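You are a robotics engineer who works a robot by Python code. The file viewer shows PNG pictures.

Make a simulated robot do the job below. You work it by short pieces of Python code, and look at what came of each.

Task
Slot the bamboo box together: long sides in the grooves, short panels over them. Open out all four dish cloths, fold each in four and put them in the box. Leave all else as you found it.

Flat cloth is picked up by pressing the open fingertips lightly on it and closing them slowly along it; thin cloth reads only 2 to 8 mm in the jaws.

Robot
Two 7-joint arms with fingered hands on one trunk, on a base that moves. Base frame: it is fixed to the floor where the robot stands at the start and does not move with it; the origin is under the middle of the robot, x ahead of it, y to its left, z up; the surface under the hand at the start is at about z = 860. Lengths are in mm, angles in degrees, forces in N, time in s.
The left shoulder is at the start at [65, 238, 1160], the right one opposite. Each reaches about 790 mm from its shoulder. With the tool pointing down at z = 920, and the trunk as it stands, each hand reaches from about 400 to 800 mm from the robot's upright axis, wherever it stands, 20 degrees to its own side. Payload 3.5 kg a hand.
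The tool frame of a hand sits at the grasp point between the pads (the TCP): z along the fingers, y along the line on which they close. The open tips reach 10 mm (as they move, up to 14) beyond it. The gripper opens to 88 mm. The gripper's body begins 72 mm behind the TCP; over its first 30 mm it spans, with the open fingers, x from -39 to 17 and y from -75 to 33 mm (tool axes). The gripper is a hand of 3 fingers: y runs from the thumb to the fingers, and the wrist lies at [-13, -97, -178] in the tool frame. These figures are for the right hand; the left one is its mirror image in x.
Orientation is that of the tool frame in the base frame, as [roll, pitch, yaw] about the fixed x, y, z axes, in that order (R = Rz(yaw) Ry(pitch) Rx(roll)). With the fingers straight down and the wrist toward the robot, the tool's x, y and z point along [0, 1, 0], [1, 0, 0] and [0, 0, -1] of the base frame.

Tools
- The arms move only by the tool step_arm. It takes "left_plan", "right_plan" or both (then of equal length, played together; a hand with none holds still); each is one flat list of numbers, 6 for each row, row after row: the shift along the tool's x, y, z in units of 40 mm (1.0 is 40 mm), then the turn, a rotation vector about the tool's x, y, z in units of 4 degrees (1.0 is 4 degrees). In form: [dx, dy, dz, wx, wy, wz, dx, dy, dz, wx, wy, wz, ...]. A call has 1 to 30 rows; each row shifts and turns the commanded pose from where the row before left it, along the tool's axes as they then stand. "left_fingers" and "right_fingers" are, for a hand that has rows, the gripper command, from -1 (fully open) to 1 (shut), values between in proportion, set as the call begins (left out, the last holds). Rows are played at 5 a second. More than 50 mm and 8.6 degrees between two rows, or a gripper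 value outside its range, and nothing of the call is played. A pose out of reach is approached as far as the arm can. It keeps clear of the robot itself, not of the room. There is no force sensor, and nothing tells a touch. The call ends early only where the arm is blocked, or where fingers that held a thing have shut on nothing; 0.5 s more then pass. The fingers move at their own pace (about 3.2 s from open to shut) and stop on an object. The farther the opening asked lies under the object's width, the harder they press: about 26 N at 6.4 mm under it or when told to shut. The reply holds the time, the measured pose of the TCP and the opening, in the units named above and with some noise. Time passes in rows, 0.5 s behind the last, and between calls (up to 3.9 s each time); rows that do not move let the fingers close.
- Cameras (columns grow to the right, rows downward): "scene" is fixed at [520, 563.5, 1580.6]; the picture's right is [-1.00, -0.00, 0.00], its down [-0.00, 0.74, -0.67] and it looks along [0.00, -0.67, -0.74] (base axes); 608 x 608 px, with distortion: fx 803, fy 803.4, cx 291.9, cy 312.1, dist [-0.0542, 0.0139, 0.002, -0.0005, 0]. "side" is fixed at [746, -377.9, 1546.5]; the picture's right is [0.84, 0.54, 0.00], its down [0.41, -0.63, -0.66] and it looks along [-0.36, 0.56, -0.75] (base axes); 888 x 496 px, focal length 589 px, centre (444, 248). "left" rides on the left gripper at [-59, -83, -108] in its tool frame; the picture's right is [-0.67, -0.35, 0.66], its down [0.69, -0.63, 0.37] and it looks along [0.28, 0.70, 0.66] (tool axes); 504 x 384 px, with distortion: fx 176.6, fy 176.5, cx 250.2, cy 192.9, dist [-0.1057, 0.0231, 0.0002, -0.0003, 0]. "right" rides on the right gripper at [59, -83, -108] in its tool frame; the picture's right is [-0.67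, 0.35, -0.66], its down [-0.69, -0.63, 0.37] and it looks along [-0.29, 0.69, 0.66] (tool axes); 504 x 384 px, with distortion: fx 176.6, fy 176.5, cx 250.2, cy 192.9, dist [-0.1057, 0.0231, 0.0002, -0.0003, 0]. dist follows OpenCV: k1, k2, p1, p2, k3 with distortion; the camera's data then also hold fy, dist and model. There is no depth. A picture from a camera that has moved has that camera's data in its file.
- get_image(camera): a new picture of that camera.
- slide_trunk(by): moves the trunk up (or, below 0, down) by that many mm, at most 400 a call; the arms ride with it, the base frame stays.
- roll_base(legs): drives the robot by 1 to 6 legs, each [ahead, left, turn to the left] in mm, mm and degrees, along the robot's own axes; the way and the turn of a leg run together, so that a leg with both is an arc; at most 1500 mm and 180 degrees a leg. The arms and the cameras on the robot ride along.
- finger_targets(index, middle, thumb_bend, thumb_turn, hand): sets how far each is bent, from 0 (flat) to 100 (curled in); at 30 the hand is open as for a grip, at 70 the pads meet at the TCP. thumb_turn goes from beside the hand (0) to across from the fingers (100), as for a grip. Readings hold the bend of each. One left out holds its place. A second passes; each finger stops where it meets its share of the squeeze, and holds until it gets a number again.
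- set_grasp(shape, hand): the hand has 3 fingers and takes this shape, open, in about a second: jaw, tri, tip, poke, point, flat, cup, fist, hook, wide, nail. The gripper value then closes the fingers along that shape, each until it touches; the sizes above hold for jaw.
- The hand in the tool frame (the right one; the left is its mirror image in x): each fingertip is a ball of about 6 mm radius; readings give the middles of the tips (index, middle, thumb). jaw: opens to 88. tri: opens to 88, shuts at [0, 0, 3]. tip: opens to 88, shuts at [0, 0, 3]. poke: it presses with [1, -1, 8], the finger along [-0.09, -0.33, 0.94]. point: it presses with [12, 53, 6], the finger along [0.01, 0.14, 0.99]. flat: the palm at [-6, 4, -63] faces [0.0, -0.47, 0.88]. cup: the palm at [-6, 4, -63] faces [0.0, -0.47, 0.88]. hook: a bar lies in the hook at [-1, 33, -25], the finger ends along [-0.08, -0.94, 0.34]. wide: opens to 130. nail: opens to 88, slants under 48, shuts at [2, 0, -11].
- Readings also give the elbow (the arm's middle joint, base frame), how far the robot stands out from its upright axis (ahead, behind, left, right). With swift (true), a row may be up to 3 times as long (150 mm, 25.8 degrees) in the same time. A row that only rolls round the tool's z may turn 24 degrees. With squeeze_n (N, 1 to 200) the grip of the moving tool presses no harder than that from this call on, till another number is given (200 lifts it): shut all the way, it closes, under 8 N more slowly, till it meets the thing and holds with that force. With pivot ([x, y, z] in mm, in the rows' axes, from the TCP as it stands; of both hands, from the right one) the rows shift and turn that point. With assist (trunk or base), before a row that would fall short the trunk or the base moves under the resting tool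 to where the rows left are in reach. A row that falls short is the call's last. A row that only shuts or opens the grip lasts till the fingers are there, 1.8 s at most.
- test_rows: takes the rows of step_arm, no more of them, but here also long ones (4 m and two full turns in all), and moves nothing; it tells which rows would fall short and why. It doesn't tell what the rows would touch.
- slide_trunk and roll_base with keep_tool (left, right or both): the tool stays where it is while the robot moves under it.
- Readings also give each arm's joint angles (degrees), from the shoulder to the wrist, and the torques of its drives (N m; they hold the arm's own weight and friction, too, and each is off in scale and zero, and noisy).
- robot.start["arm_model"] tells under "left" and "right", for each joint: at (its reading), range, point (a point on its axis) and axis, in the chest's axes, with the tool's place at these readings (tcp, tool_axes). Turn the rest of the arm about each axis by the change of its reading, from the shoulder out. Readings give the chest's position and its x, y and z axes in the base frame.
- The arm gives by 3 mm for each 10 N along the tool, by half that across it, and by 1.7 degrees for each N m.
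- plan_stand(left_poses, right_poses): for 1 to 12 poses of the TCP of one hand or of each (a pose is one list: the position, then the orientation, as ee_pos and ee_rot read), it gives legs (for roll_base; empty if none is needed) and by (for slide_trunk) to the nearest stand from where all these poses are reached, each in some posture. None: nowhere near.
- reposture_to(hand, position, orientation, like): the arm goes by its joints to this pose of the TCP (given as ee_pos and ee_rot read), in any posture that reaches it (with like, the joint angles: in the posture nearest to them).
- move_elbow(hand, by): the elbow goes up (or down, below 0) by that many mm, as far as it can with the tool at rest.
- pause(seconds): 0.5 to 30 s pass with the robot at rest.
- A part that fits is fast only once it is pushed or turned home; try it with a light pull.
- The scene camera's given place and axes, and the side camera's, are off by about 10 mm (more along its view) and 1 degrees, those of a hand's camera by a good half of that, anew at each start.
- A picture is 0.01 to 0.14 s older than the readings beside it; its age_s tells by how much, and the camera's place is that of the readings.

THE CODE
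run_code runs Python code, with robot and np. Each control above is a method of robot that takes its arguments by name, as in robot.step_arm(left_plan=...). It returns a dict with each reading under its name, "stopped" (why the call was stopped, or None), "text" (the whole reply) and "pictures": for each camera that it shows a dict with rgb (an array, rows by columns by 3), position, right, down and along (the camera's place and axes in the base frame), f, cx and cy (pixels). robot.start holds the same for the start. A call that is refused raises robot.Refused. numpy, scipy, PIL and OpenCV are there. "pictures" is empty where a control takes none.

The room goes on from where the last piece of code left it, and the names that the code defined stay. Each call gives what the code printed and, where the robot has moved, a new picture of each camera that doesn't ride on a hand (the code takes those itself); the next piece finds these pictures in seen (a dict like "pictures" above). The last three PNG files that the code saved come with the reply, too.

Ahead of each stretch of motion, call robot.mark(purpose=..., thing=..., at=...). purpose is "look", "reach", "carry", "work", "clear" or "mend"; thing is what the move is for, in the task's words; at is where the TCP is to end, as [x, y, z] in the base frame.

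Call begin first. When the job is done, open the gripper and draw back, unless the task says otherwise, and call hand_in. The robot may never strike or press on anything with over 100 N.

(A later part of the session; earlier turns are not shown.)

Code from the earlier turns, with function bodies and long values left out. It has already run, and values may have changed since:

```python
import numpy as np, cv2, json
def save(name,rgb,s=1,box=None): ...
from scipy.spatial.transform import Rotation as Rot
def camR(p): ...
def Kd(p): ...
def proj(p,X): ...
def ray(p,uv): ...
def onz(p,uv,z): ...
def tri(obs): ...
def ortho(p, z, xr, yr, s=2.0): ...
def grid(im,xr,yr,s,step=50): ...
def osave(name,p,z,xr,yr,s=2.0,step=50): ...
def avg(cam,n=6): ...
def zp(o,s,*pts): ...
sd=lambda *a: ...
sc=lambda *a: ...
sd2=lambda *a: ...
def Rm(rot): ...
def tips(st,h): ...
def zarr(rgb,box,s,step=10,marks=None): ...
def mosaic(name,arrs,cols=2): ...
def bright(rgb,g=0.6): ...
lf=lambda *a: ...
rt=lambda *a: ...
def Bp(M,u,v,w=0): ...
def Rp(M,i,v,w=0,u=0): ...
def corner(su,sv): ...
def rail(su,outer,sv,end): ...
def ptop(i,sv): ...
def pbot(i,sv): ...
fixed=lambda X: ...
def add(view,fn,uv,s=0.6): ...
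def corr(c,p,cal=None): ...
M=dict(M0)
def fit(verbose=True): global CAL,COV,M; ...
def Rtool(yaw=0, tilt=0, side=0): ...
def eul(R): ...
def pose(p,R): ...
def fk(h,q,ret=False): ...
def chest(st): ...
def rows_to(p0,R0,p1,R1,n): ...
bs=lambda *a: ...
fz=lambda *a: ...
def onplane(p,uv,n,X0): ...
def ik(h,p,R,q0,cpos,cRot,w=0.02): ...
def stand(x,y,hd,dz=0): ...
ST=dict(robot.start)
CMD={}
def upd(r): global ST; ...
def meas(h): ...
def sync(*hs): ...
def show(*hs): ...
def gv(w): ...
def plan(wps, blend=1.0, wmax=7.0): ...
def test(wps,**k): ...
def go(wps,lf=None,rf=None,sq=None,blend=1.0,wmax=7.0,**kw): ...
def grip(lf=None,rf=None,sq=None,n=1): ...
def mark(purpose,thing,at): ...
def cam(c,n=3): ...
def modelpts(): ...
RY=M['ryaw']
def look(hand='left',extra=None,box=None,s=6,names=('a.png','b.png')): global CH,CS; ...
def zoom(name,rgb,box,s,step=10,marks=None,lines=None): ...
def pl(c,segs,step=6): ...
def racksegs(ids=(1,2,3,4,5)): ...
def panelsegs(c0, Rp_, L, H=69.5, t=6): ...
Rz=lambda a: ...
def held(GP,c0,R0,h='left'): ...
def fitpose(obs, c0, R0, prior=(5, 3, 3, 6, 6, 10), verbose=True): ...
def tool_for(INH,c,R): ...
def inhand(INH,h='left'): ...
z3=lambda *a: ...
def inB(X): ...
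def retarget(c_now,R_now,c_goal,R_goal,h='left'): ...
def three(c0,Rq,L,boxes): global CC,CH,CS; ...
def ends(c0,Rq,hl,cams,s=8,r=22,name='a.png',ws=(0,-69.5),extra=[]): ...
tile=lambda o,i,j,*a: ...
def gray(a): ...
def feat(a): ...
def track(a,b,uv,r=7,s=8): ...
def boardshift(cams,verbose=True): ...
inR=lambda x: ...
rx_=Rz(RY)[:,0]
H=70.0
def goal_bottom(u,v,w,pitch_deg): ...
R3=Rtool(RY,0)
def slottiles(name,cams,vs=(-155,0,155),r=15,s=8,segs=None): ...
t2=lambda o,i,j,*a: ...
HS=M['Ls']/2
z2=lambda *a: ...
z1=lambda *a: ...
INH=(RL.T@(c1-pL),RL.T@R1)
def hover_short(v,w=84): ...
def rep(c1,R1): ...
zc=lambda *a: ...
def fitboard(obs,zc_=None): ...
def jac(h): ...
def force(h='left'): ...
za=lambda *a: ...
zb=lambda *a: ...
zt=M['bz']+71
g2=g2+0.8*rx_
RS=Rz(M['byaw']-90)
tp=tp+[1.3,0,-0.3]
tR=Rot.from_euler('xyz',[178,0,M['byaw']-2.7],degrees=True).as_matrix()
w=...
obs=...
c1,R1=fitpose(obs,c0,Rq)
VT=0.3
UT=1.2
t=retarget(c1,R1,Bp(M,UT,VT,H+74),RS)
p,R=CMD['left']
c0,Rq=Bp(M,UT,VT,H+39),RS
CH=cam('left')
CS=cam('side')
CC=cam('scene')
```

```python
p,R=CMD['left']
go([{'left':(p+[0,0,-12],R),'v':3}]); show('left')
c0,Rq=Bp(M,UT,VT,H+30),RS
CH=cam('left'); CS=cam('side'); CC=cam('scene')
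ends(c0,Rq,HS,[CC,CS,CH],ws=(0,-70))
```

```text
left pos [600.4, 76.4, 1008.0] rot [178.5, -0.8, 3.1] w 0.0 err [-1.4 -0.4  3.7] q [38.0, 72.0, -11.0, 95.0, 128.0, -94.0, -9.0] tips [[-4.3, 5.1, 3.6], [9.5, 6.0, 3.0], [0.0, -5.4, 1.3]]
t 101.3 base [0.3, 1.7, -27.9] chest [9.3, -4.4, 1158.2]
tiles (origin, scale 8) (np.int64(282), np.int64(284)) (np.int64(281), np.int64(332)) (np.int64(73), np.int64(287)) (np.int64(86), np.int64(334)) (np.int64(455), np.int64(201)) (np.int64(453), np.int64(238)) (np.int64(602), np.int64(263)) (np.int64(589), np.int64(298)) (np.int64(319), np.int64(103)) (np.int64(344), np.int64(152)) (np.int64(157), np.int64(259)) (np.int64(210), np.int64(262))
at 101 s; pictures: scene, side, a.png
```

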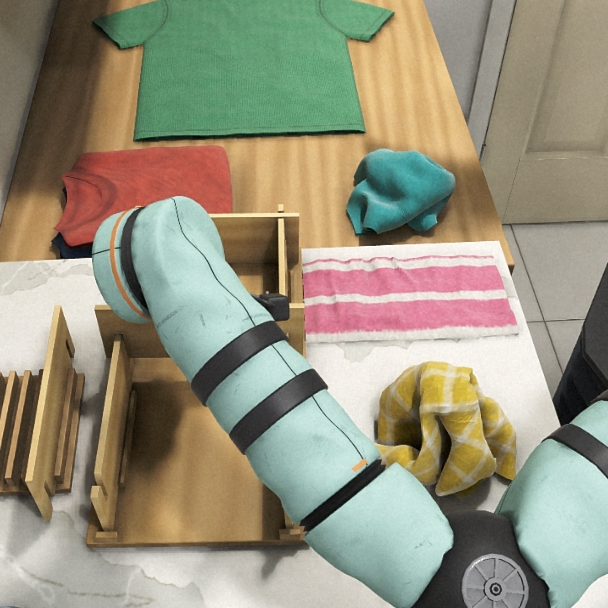

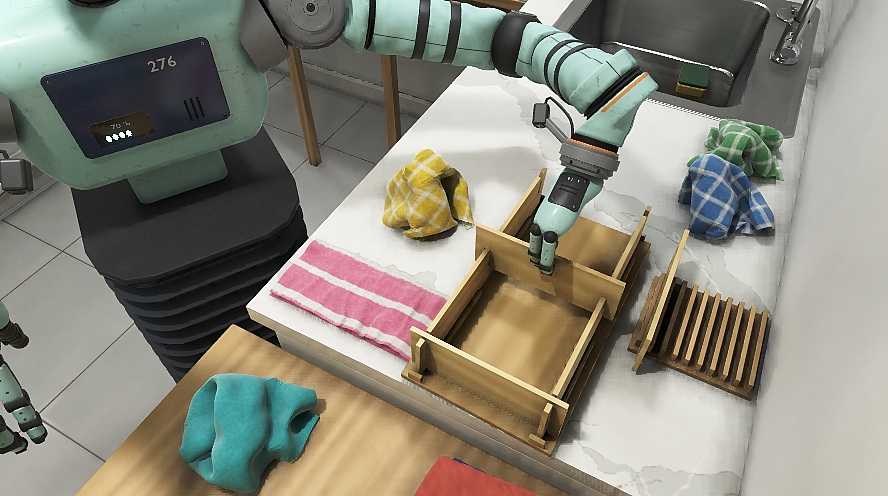

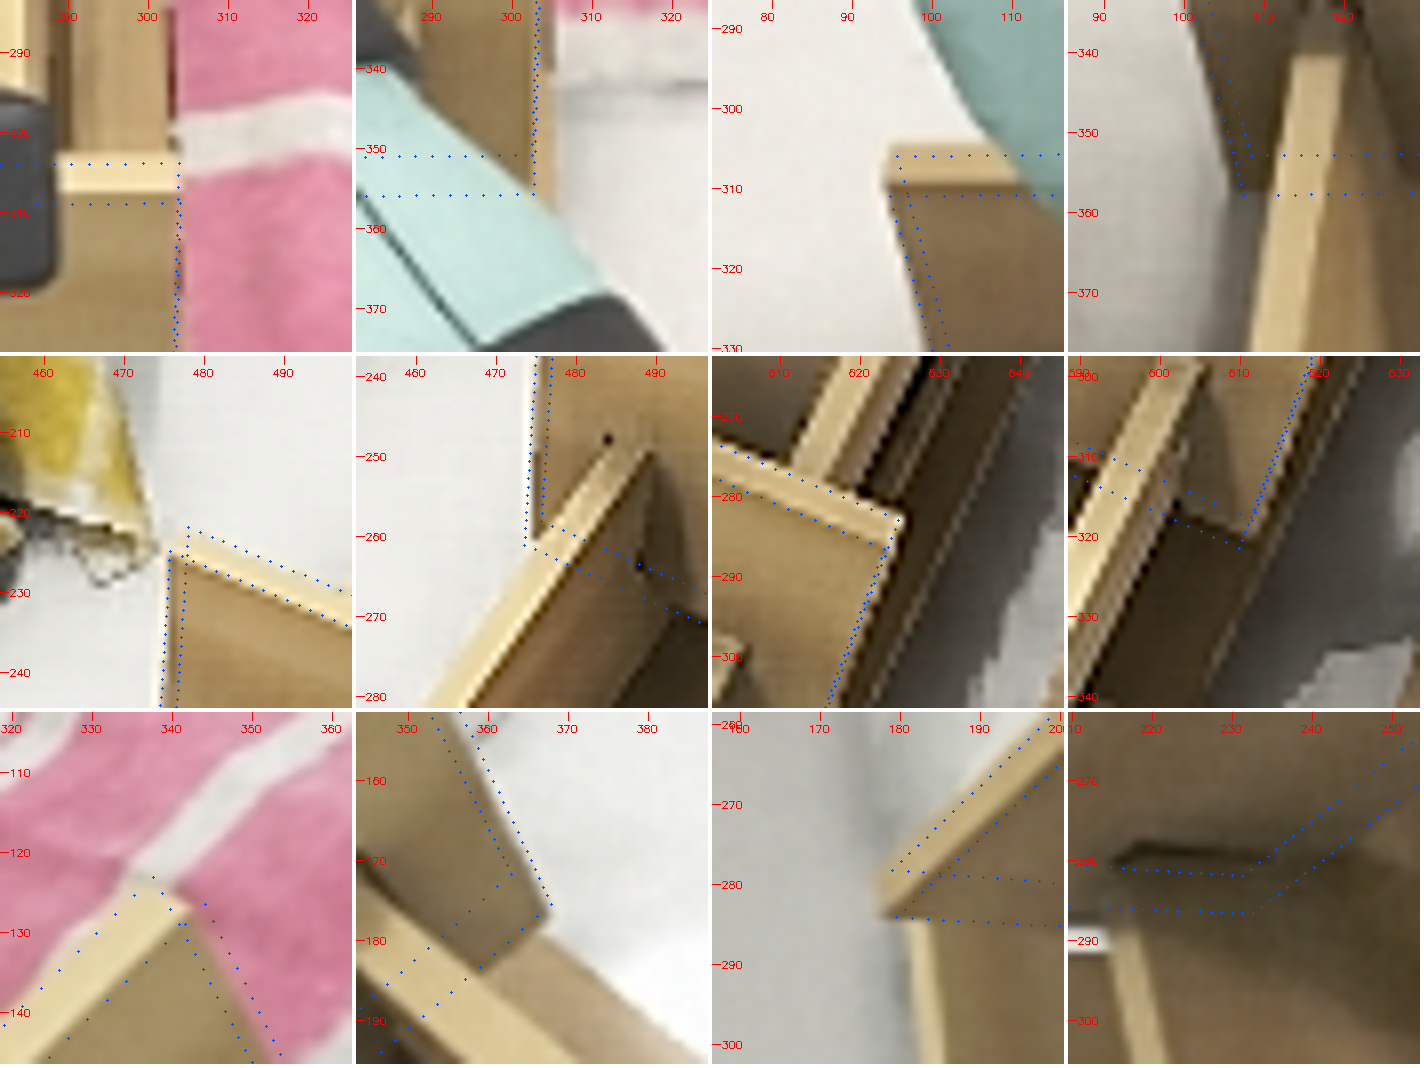

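```python
p,R=CMD['left']
go([{'left':(p+[0,0,-8],R),'v':3},{'left':(p+[0,0,-37],R),'v':5}]); show('left')
c0,Rq=Bp(M,UT,VT,71),RS
CH=cam('left'); CS=cam('side'); CC=cam('scene')
ends(c0,Rq,HS,[CC,CS,CH],ws=(0,-70))
```

```text
left pos [599.4, 76.2, 976.4] rot [178.3, -1.0, 3.2] w 0.0 err [-2.4 -0.6  9.1] q [35.0, 69.0, -10.0, 95.0, 124.0, -91.0, -12.0] tips [[-4.3, 5.1, 3.6], [10.8, 5.3, 2.2], [1.2, -7.0, 3.2]]
t 103.6 base [0.4, 1.7, -27.9] chest [7.5, -4.3, 1158.4]
tiles (origin, scale 8) (np.int64(281), np.int64(305)) (np.int64(280), np.int64(349)) (np.int64(79), np.int64(307)) (np.int64(91), np.int64(352)) (np.int64(454), np.int64(217)) (np.int64(452), np.int64(252)) (np.int64(596), np.int64(278)) (np.int64(584), np.int64(311)) (np.int64(316), np.int64(101)) (np.int64(343), np.int64(151)) (np.int64(155), np.int64(259)) (np.int64(209), np.int64(263))
at 104 s; pictures: scene, side, a.png
```

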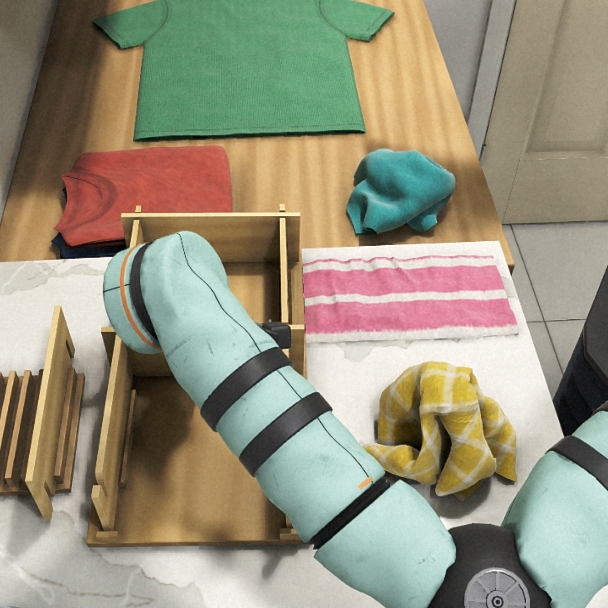

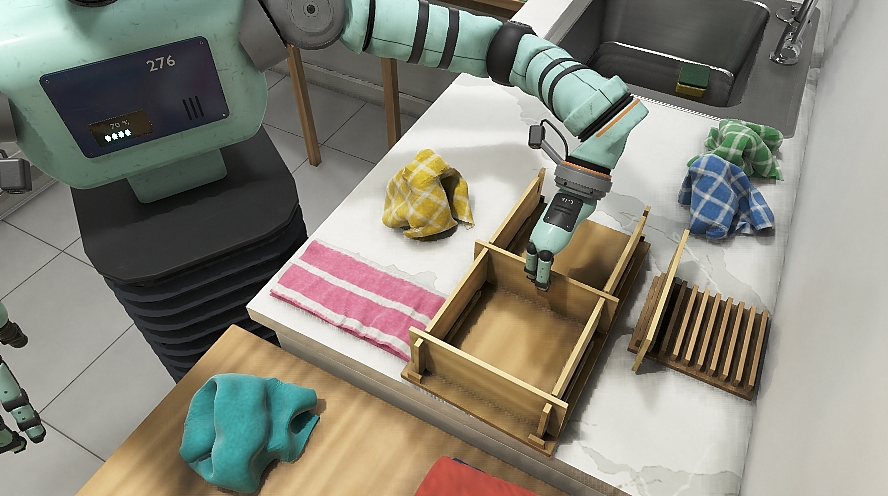

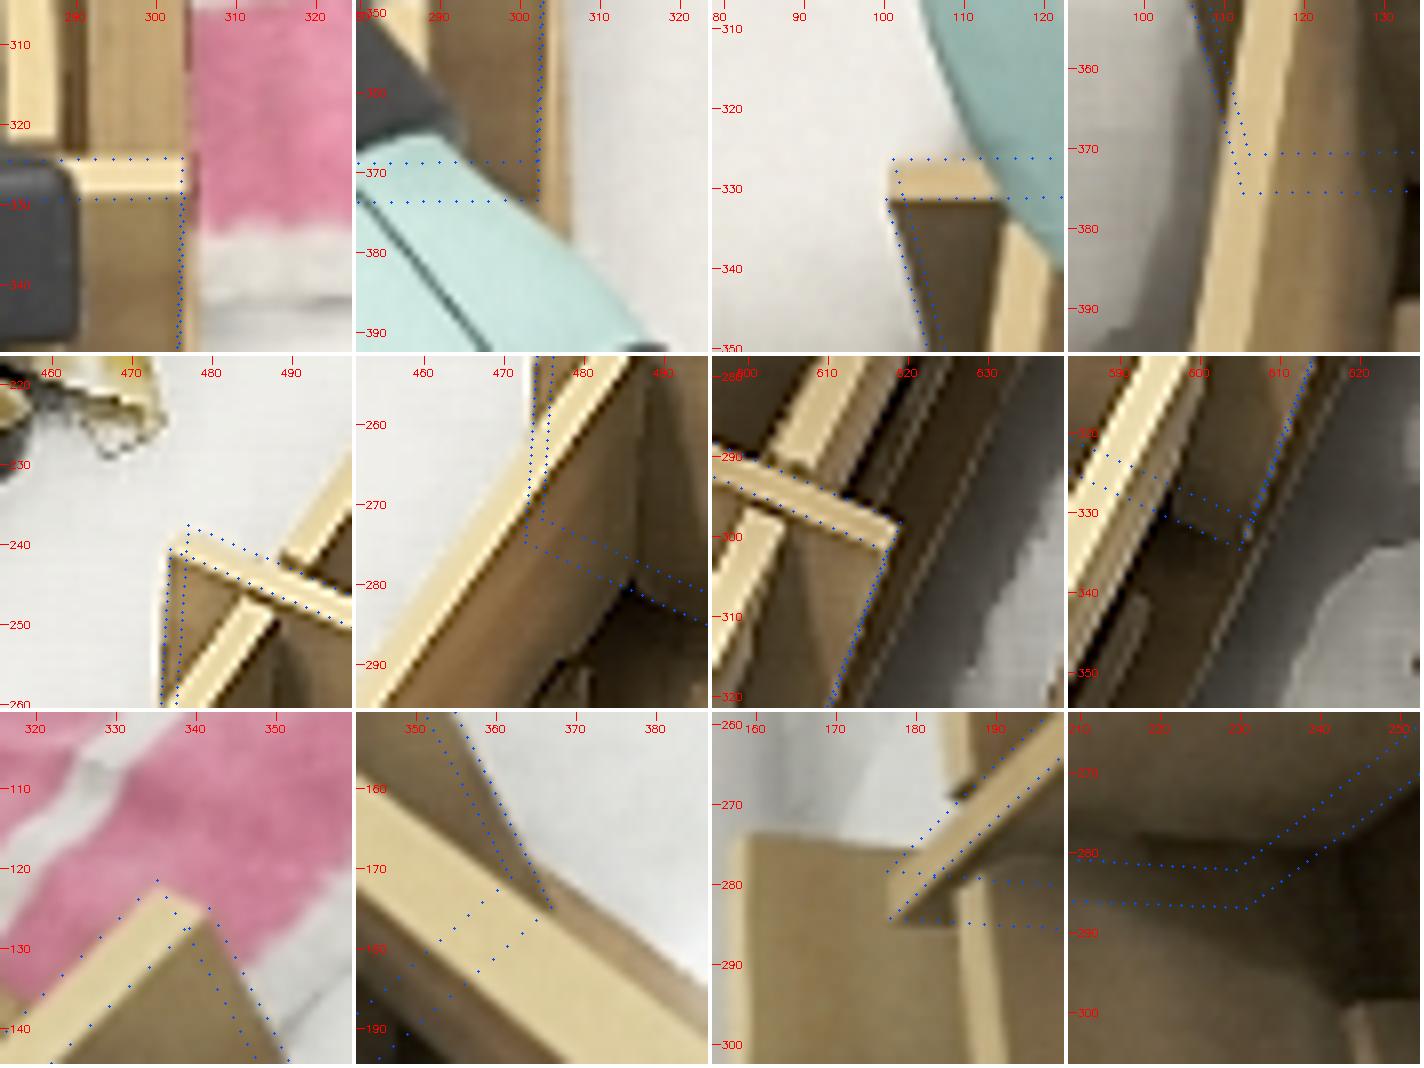

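```python
p,R=CMD['left']
g1=Rp(M,1,0,-10,-1.0)-np.array([-1.4,0,0.0])
mark('clear','short panel',p+[0,0,45])
go([{'left':(p+[0,0,8],R),'v':4},{'left':(p+[0,0,45],R),'v':16}],lf=gv(18))
mark('reach','short panel',g1)
w=[{'left':(g1+[-10,-10,48],R3),'v':35},{'left':(g1+[0,0,24],R3),'v':14}]
if test(w): go(w)
show('left')
CH=cam('left'); CS=cam('side',6); CC=cam('scene',6); T=tips(ST,'left')
print([(Rz(RY).T@(t-Rp(M,1,0))).round(1) for t in T])
zoom('a.png',bright(CH['rgb'],.8),(170,120,450,340),4,marks=proj(CH,T),lines=pl(CH,racksegs([1]),3))
slottiles('c.png',[CC,CS])
```

```text
17 rows: every row is in reach
left pos [737.0, 142.9, 1002.0] rot [179.8, -0.1, 94.8] w 19.8 err [-1.8 -0.6 -0.1] q [53.0, 73.0, -30.0, 86.0, 80.0, -94.0, 80.0] tips [[-5.0, 14.8, 2.8], [9.0, 15.3, 2.8], [0.2, -15.5, 2.1]]
t 109.1 base [0.3, 1.7, -27.9] chest [10.6, -4.6, 1158.2]
[array([13.4, -5.6, 11.2]), array([13.9,  8.4, 11.2]), array([-16.9,  -0.3,  11.8])]
(270, 200) (272, 313) (275, 461) (123, 202) (106, 315) (83, 463) (407, 320) (471, 231) (522, 160) (535, 385) (588, 281) (629, 200)
at 109 s; pictures: scene, side, a.png, c.png
```

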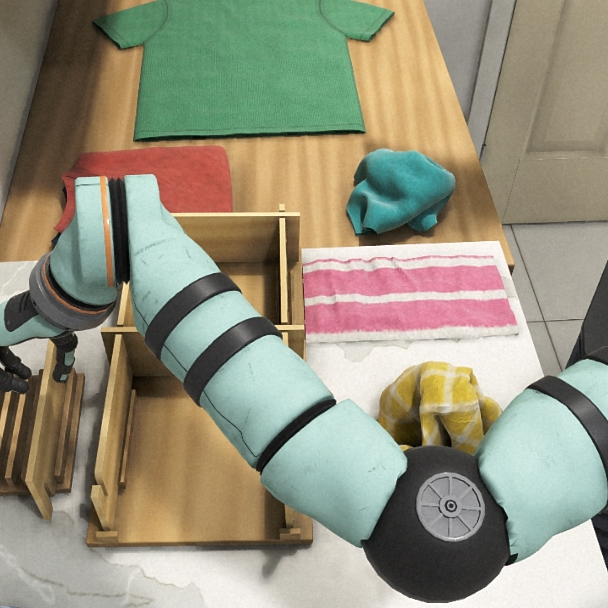

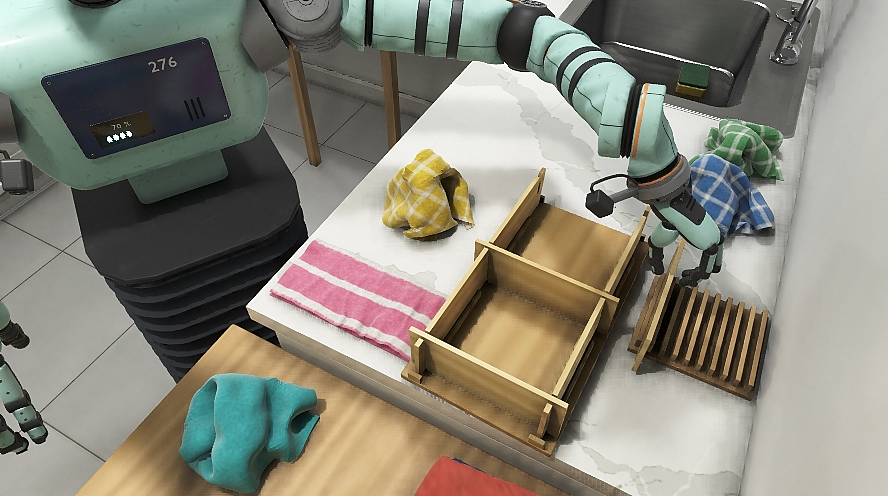

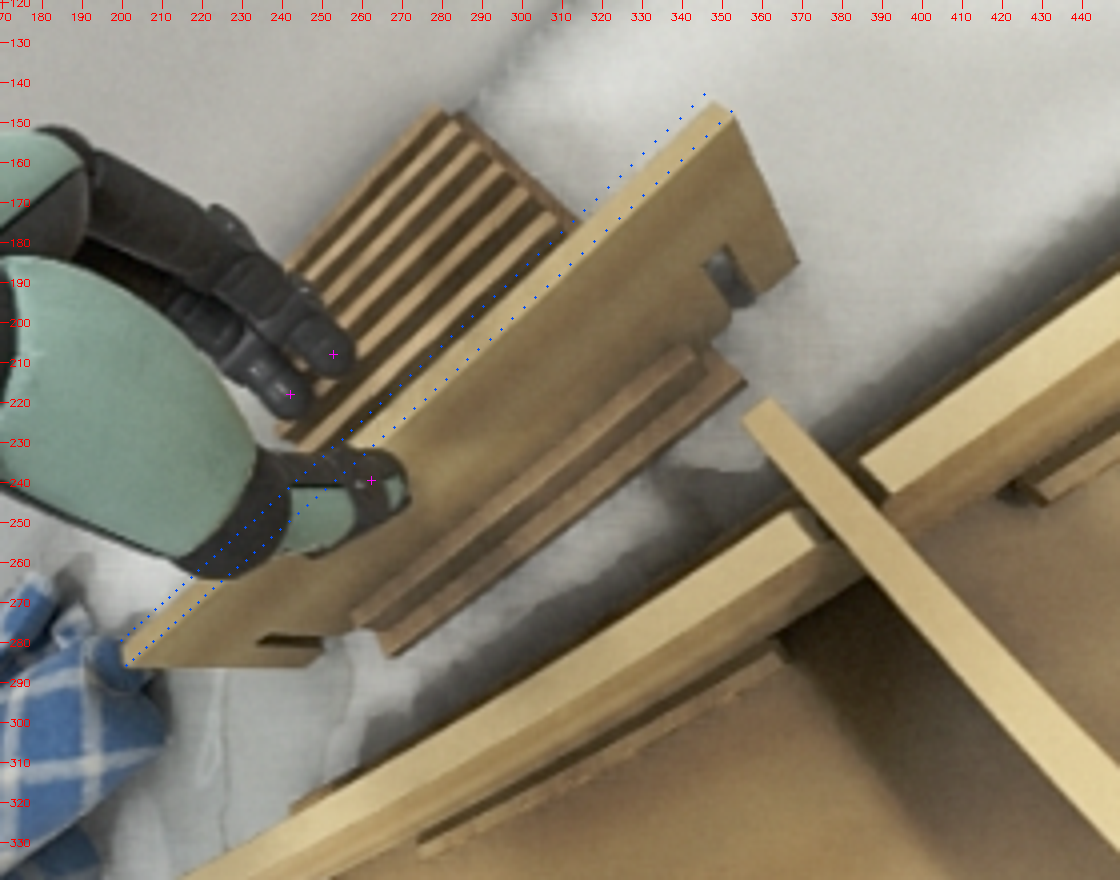

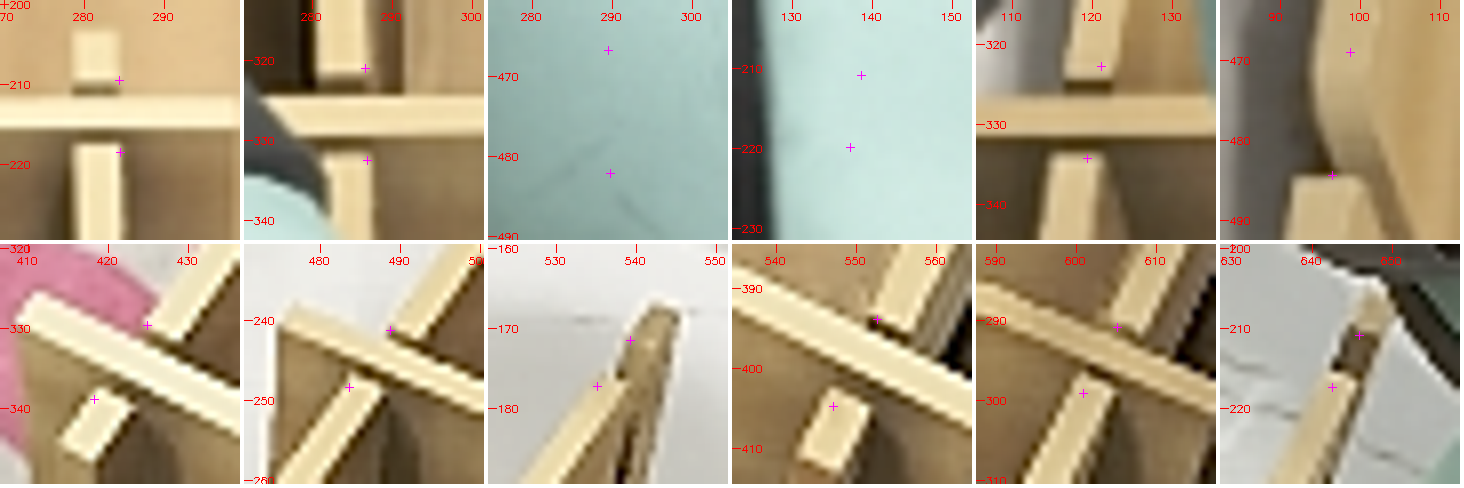

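```python
go([{'left':(g1,R3),'v':10}],lf=gv(11)); grip(lf=1); show('left')
RS=Rz(M['byaw']-90+0.2); VT=155.6; UT=1.0
mark('carry','short panel',Bp(M,0,VT,60))
tR=Rot.from_euler('xyz',[178.5,-0.3,M['byaw']],degrees=True).as_matrix()
tp=Bp(M,UT,VT,H+80-12.3)+[1.0,0.3,0.0]
w=[{'left':(g1+[0,0,25],R3),'v':10},{'left':(g1+[0,0,92],R3),'v':25},{'left':(tp+[0,0,14],tR),'v':30,'w':6},{'left':(tp,tR),'v':8}]
if test(w+[{'left':(tp+[0,0,-90],tR)}]):
    go(w); show('left')
    c0,Rq=Bp(M,UT,VT,H+80),RS
    CH=cam('left'); CS=cam('side'); CC=cam('scene')
    ends(c0,Rq,HS,[CC,CS,CH],ws=(0,-70))
```

```text
left pos [737.7, 143.7, 977.5] rot [179.8, -0.2, 94.8] w 0.6 err [-1.1  0.2 -0.6] q [51.0, 72.0, -31.0, 86.0, 77.0, -91.0, 80.0] tips [[-6.2, 5.9, 3.4], [8.3, 6.8, 2.3], [0.3, -5.7, 1.9]]
t 111.4 base [0.4, 1.7, -27.9] chest [10.7, -4.6, 1158.2]
26 rows: every row is in reach
left pos [594.9, 231.9, 1056.2] rot [178.3, -0.1, 1.9] w 0.0 err [-1.5 -0.2 -0.9] q [16.0, 84.0, 14.0, 85.0, 151.0, -110.0, -20.0] tips [[-4.8, 6.1, 3.6], [9.9, 6.0, 3.5], [0.6, -5.5, 2.0]]
t 116.6 base [0.3, 1.7, -27.9] chest [10.3, -4.0, 1158.2]
tiles (origin, scale 8) (np.int64(290), np.int64(399)) (np.int64(287), np.int64(447)) (np.int64(32), np.int64(403)) (np.int64(51), np.int64(451)) (np.int64(512), np.int64(102)) (np.int64(506), np.int64(143)) (np.int64(654), np.int64(150)) (np.int64(638), np.int64(191)) (np.int64(316), np.int64(100)) (np.int64(341), np.int64(150)) (np.int64(155), np.int64(261)) (np.int64(209), np.int64(264))
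at 117 s; pictures: scene, side, a.png
```

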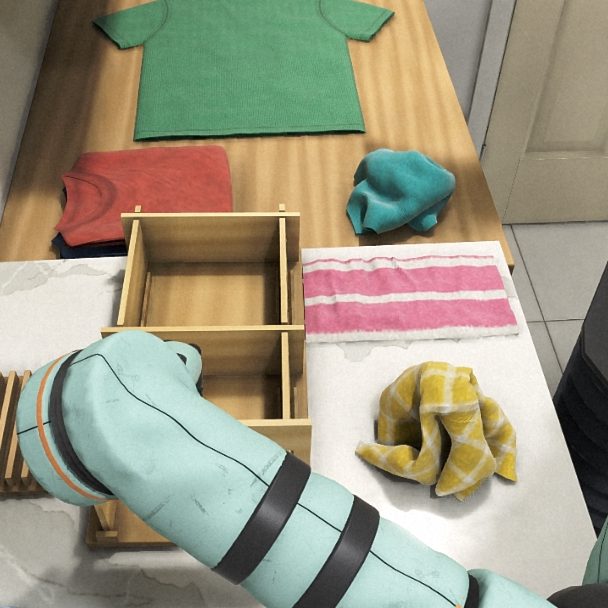

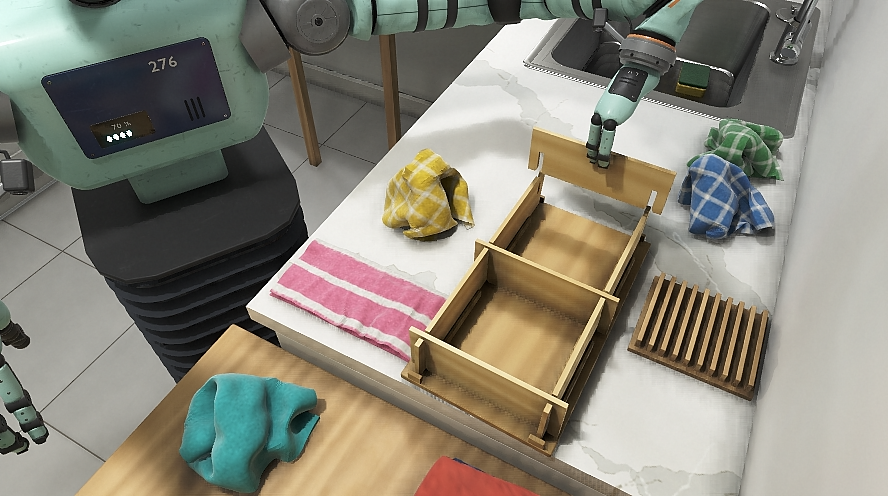

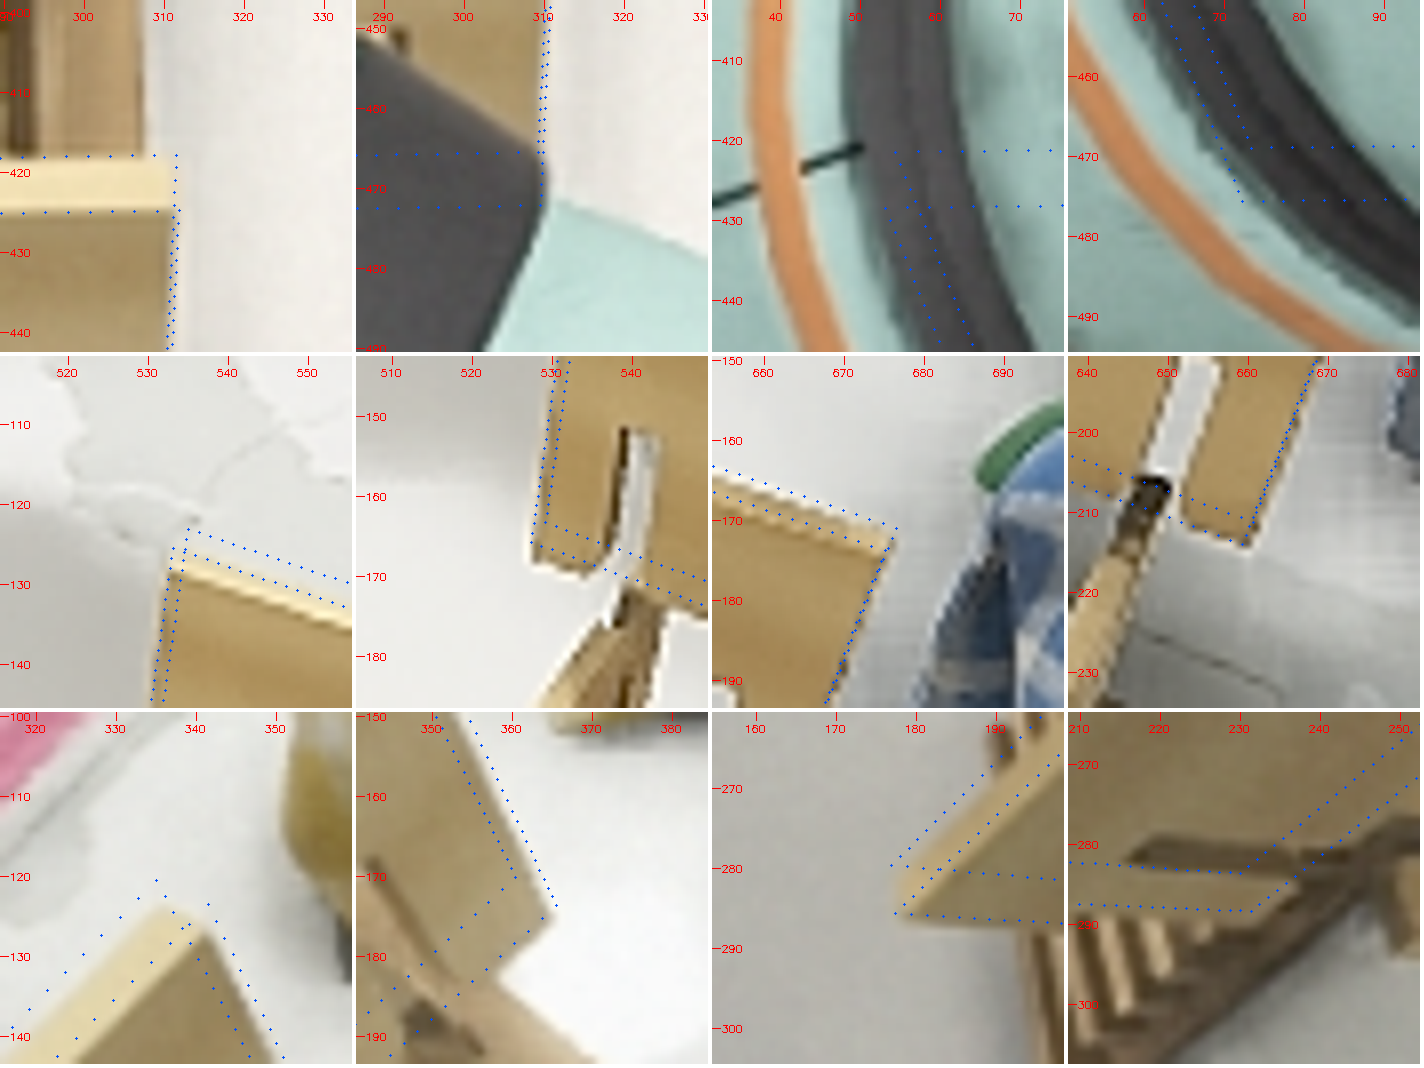

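```python
obs=[(CC,(0,-HS,0),tile((290,399),0,0,(171,184))),
(CS,(0,-HS,0),tile((512,102),1,0,(178,558))),(CS,(3,-HS,-H),tile((506,143),1,1,(531,562))),(CS,(0,HS,0),tile((654,150),1,2,(892,546))),(CS,(3,HS,-H),tile((638,191),1,3,(1247,548))),
(CH,(3,-HS,0),tile((316,100),2,0,(161,902))),(CH,(-3,-HS,0),tile((316,100),2,0,(207,928))),(CH,(-3,-HS,-H),tile((341,150),2,1,(554,917))),(CH,(-3,HS,0),tile((155,261),2,2,(898,923)))]
c1,R1=fitpose(obs,c0,Rq); rep(c1,R1)
mark('work','short panel',Bp(M,0,VT,59))
t=retarget(c1,R1,Bp(M,UT,VT,H+74),RS)
go([{'left':t,'v':3,'w':1.0},{'left':(t[0]+[0,0,-8],t[1]),'v':4},{'left':(t[0]+[0,0,-34],t[1]),'v':7}]); show('left')
c0,Rq=Bp(M,UT,VT,H+43),RS
CH=cam('left'); CS=cam('side'); CC=cam('scene')
ends(c0,Rq,HS,[CC,CS,CH],ws=(0,-70))
```

```text
delta [ 0.17  0.31 -1.94  0.53  0.31  0.58] sd [0.34 0.23 0.36 0.19 0.51 0.21]
[[0.3, 0.7], [-0.0, -0.2], [0.2, -0.1], [0.0, -0.5], [0.1, 0.1], [-0.6, -0.1], [0.0, -0.4], [-0.4, 0.5], [0.6, -0.2]]
c [ 595.7  231.7 1067.5] eul [  0.54   0.3  -87.09]
bottom [-75.7 154.8  77.3] top [-76.4 154.4 147.3]
bottom [ 79.6 156.9  78.8] top [ 79.  156.5 148.8]
left pos [594.2, 231.6, 1022.1] rot [178.3, -0.3, 1.4] w 0.2 err [-1.8 -0.6  3.1] q [14.0, 79.0, 15.0, 86.0, 146.0, -110.0, -22.0] tips [[-4.8, 6.1, 3.6], [9.9, 6.0, 3.5], [0.6, -5.5, 2.0]]
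t 118.8 base [0.3, 1.7, -27.9] chest [9.1, -4.4, 1157.7]
tiles (origin, scale 8) (np.int64(288), np.int64(426)) (np.int64(286), np.int64(469)) (np.int64(42), np.int64(429)) (np.int64(60), np.int64(473)) (np.int64(509), np.int64(124)) (np.int64(504), np.int64(162)) (np.int64(645), np.int64(173)) (np.int64(630), np.int64(210)) (np.int64(316), np.int64(103)) (np.int64(341), np.int64(152)) (np.int64(158), np.int64(262)) (np.int64(211), np.int64(265))
at 119 s; pictures: scene, side, a.png
```

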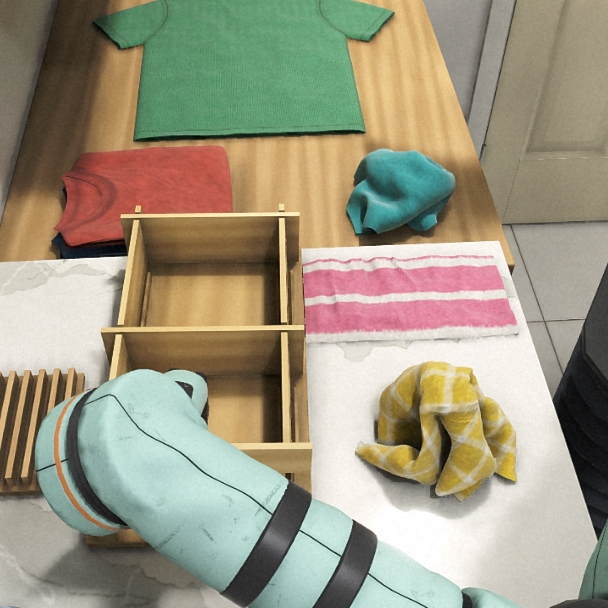

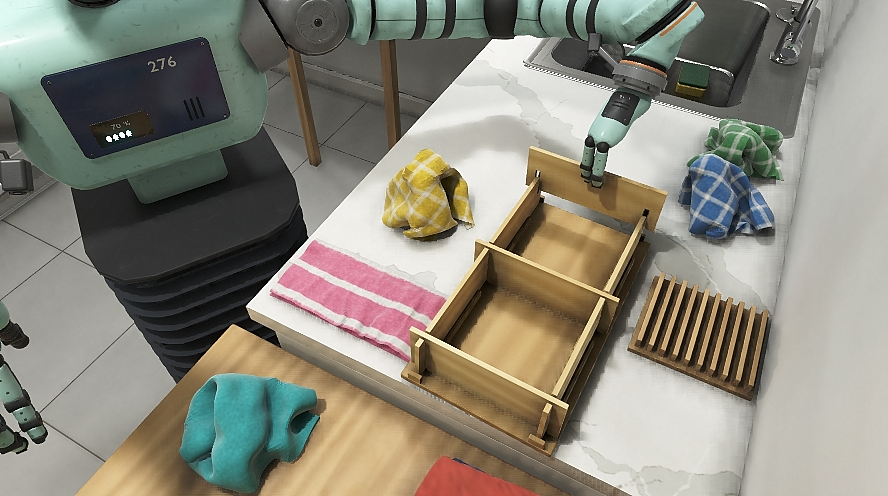

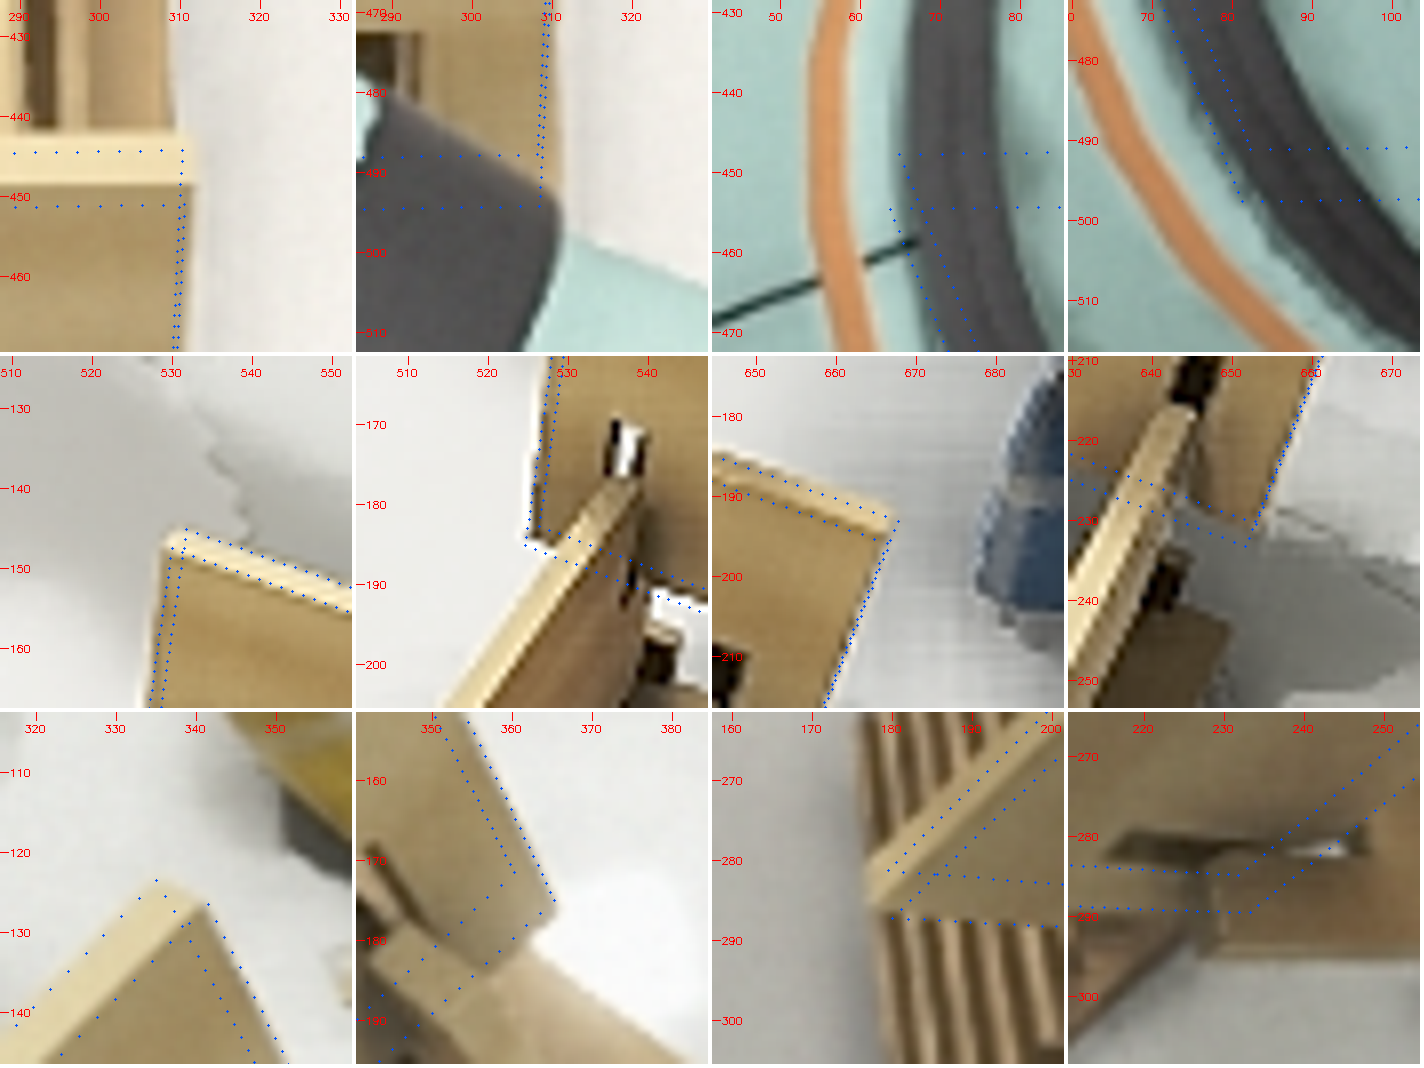

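```python
p,R=CMD['left']
go([{'left':(p+[0.5,0.7,-3],R),'v':2},{'left':(p+[0.5,0.7,-16],R),'v':3}]); show('left')
c0,Rq=Bp(M,UT,VT,H+29),RS
CH=cam('left'); CS=cam('side'); CC=cam('scene')
ends(c0,Rq,HS,[CS,CH],ws=(0,-70))
```

```text
left pos [594.4, 232.3, 1007.8] rot [178.2, -0.3, 1.4] w 0.2 err [-2.1 -0.6  4.8] q [14.0, 78.0, 15.0, 86.0, 144.0, -109.0, -24.0] tips [[-4.8, 6.1, 3.6], [9.9, 6.0, 3.5], [0.6, -5.5, 2.0]]
t 120.4 base [0.3, 1.7, -27.9] chest [8.5, -4.7, 1157.8]
tiles (origin, scale 8) (np.int64(508), np.int64(132)) (np.int64(503), np.int64(169)) (np.int64(642), np.int64(180)) (np.int64(628), np.int64(217)) (np.int64(315), np.int64(102)) (np.int64(340), np.int64(151)) (np.int64(158), np.int64(261)) (np.int64(211), np.int64(265))
at 120 s; pictures: scene, side, a.png
```

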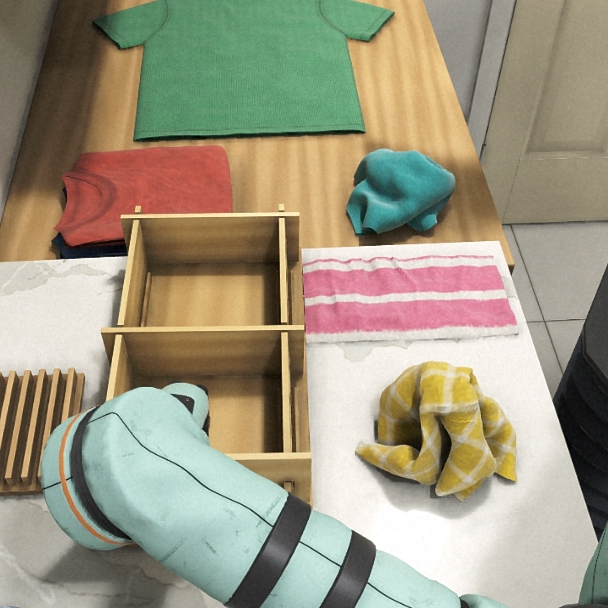

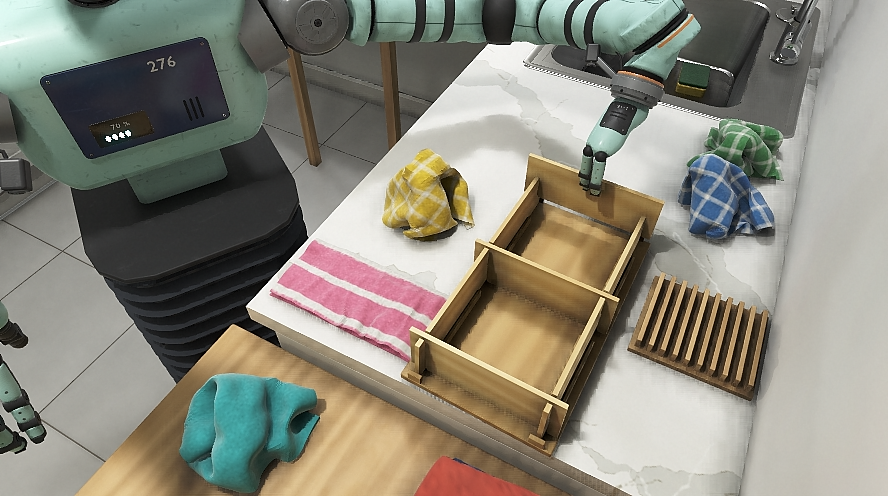

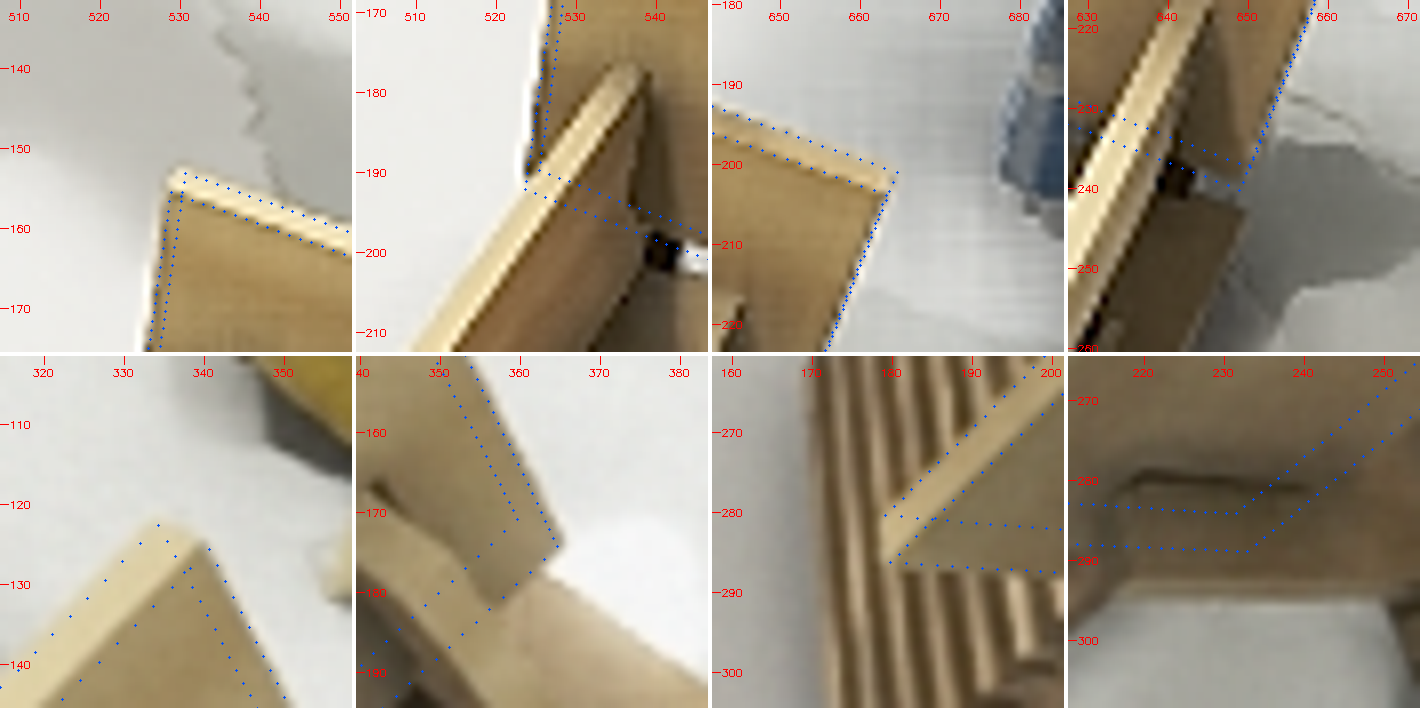

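```python
p,R=CMD['left']
go([{'left':(p+[0,0,-6],R),'v':3},{'left':(p+[0.5,0,-35],R),'v':5}]); show('left')
c0,Rq=Bp(M,UT,VT,71),RS
CH=cam('left'); CS=cam('side'); CC=cam('scene')
ends(c0,Rq,HS,[CS,CH],ws=(0,-70))
```

```text
left pos [594.4, 232.3, 977.2] rot [178.1, -0.1, 1.5] w 0.5 err [-2.6 -0.6  9.2] q [13.0, 74.0, 14.0, 86.0, 141.0, -107.0, -26.0] tips [[-4.8, 6.1, 3.6], [9.9, 6.0, 3.5], [0.6, -5.5, 2.0]]
t 122.6 base [0.3, 1.7, -27.9] chest [6.6, -4.5, 1157.9]
tiles (origin, scale 8) (np.int64(506), np.int64(148)) (np.int64(501), np.int64(183)) (np.int64(636), np.int64(196)) (np.int64(622), np.int64(230)) (np.int64(315), np.int64(100)) (np.int64(340), np.int64(150)) (np.int64(155), np.int64(261)) (np.int64(209), np.int64(265))
at 123 s; pictures: scene, side, a.png
```

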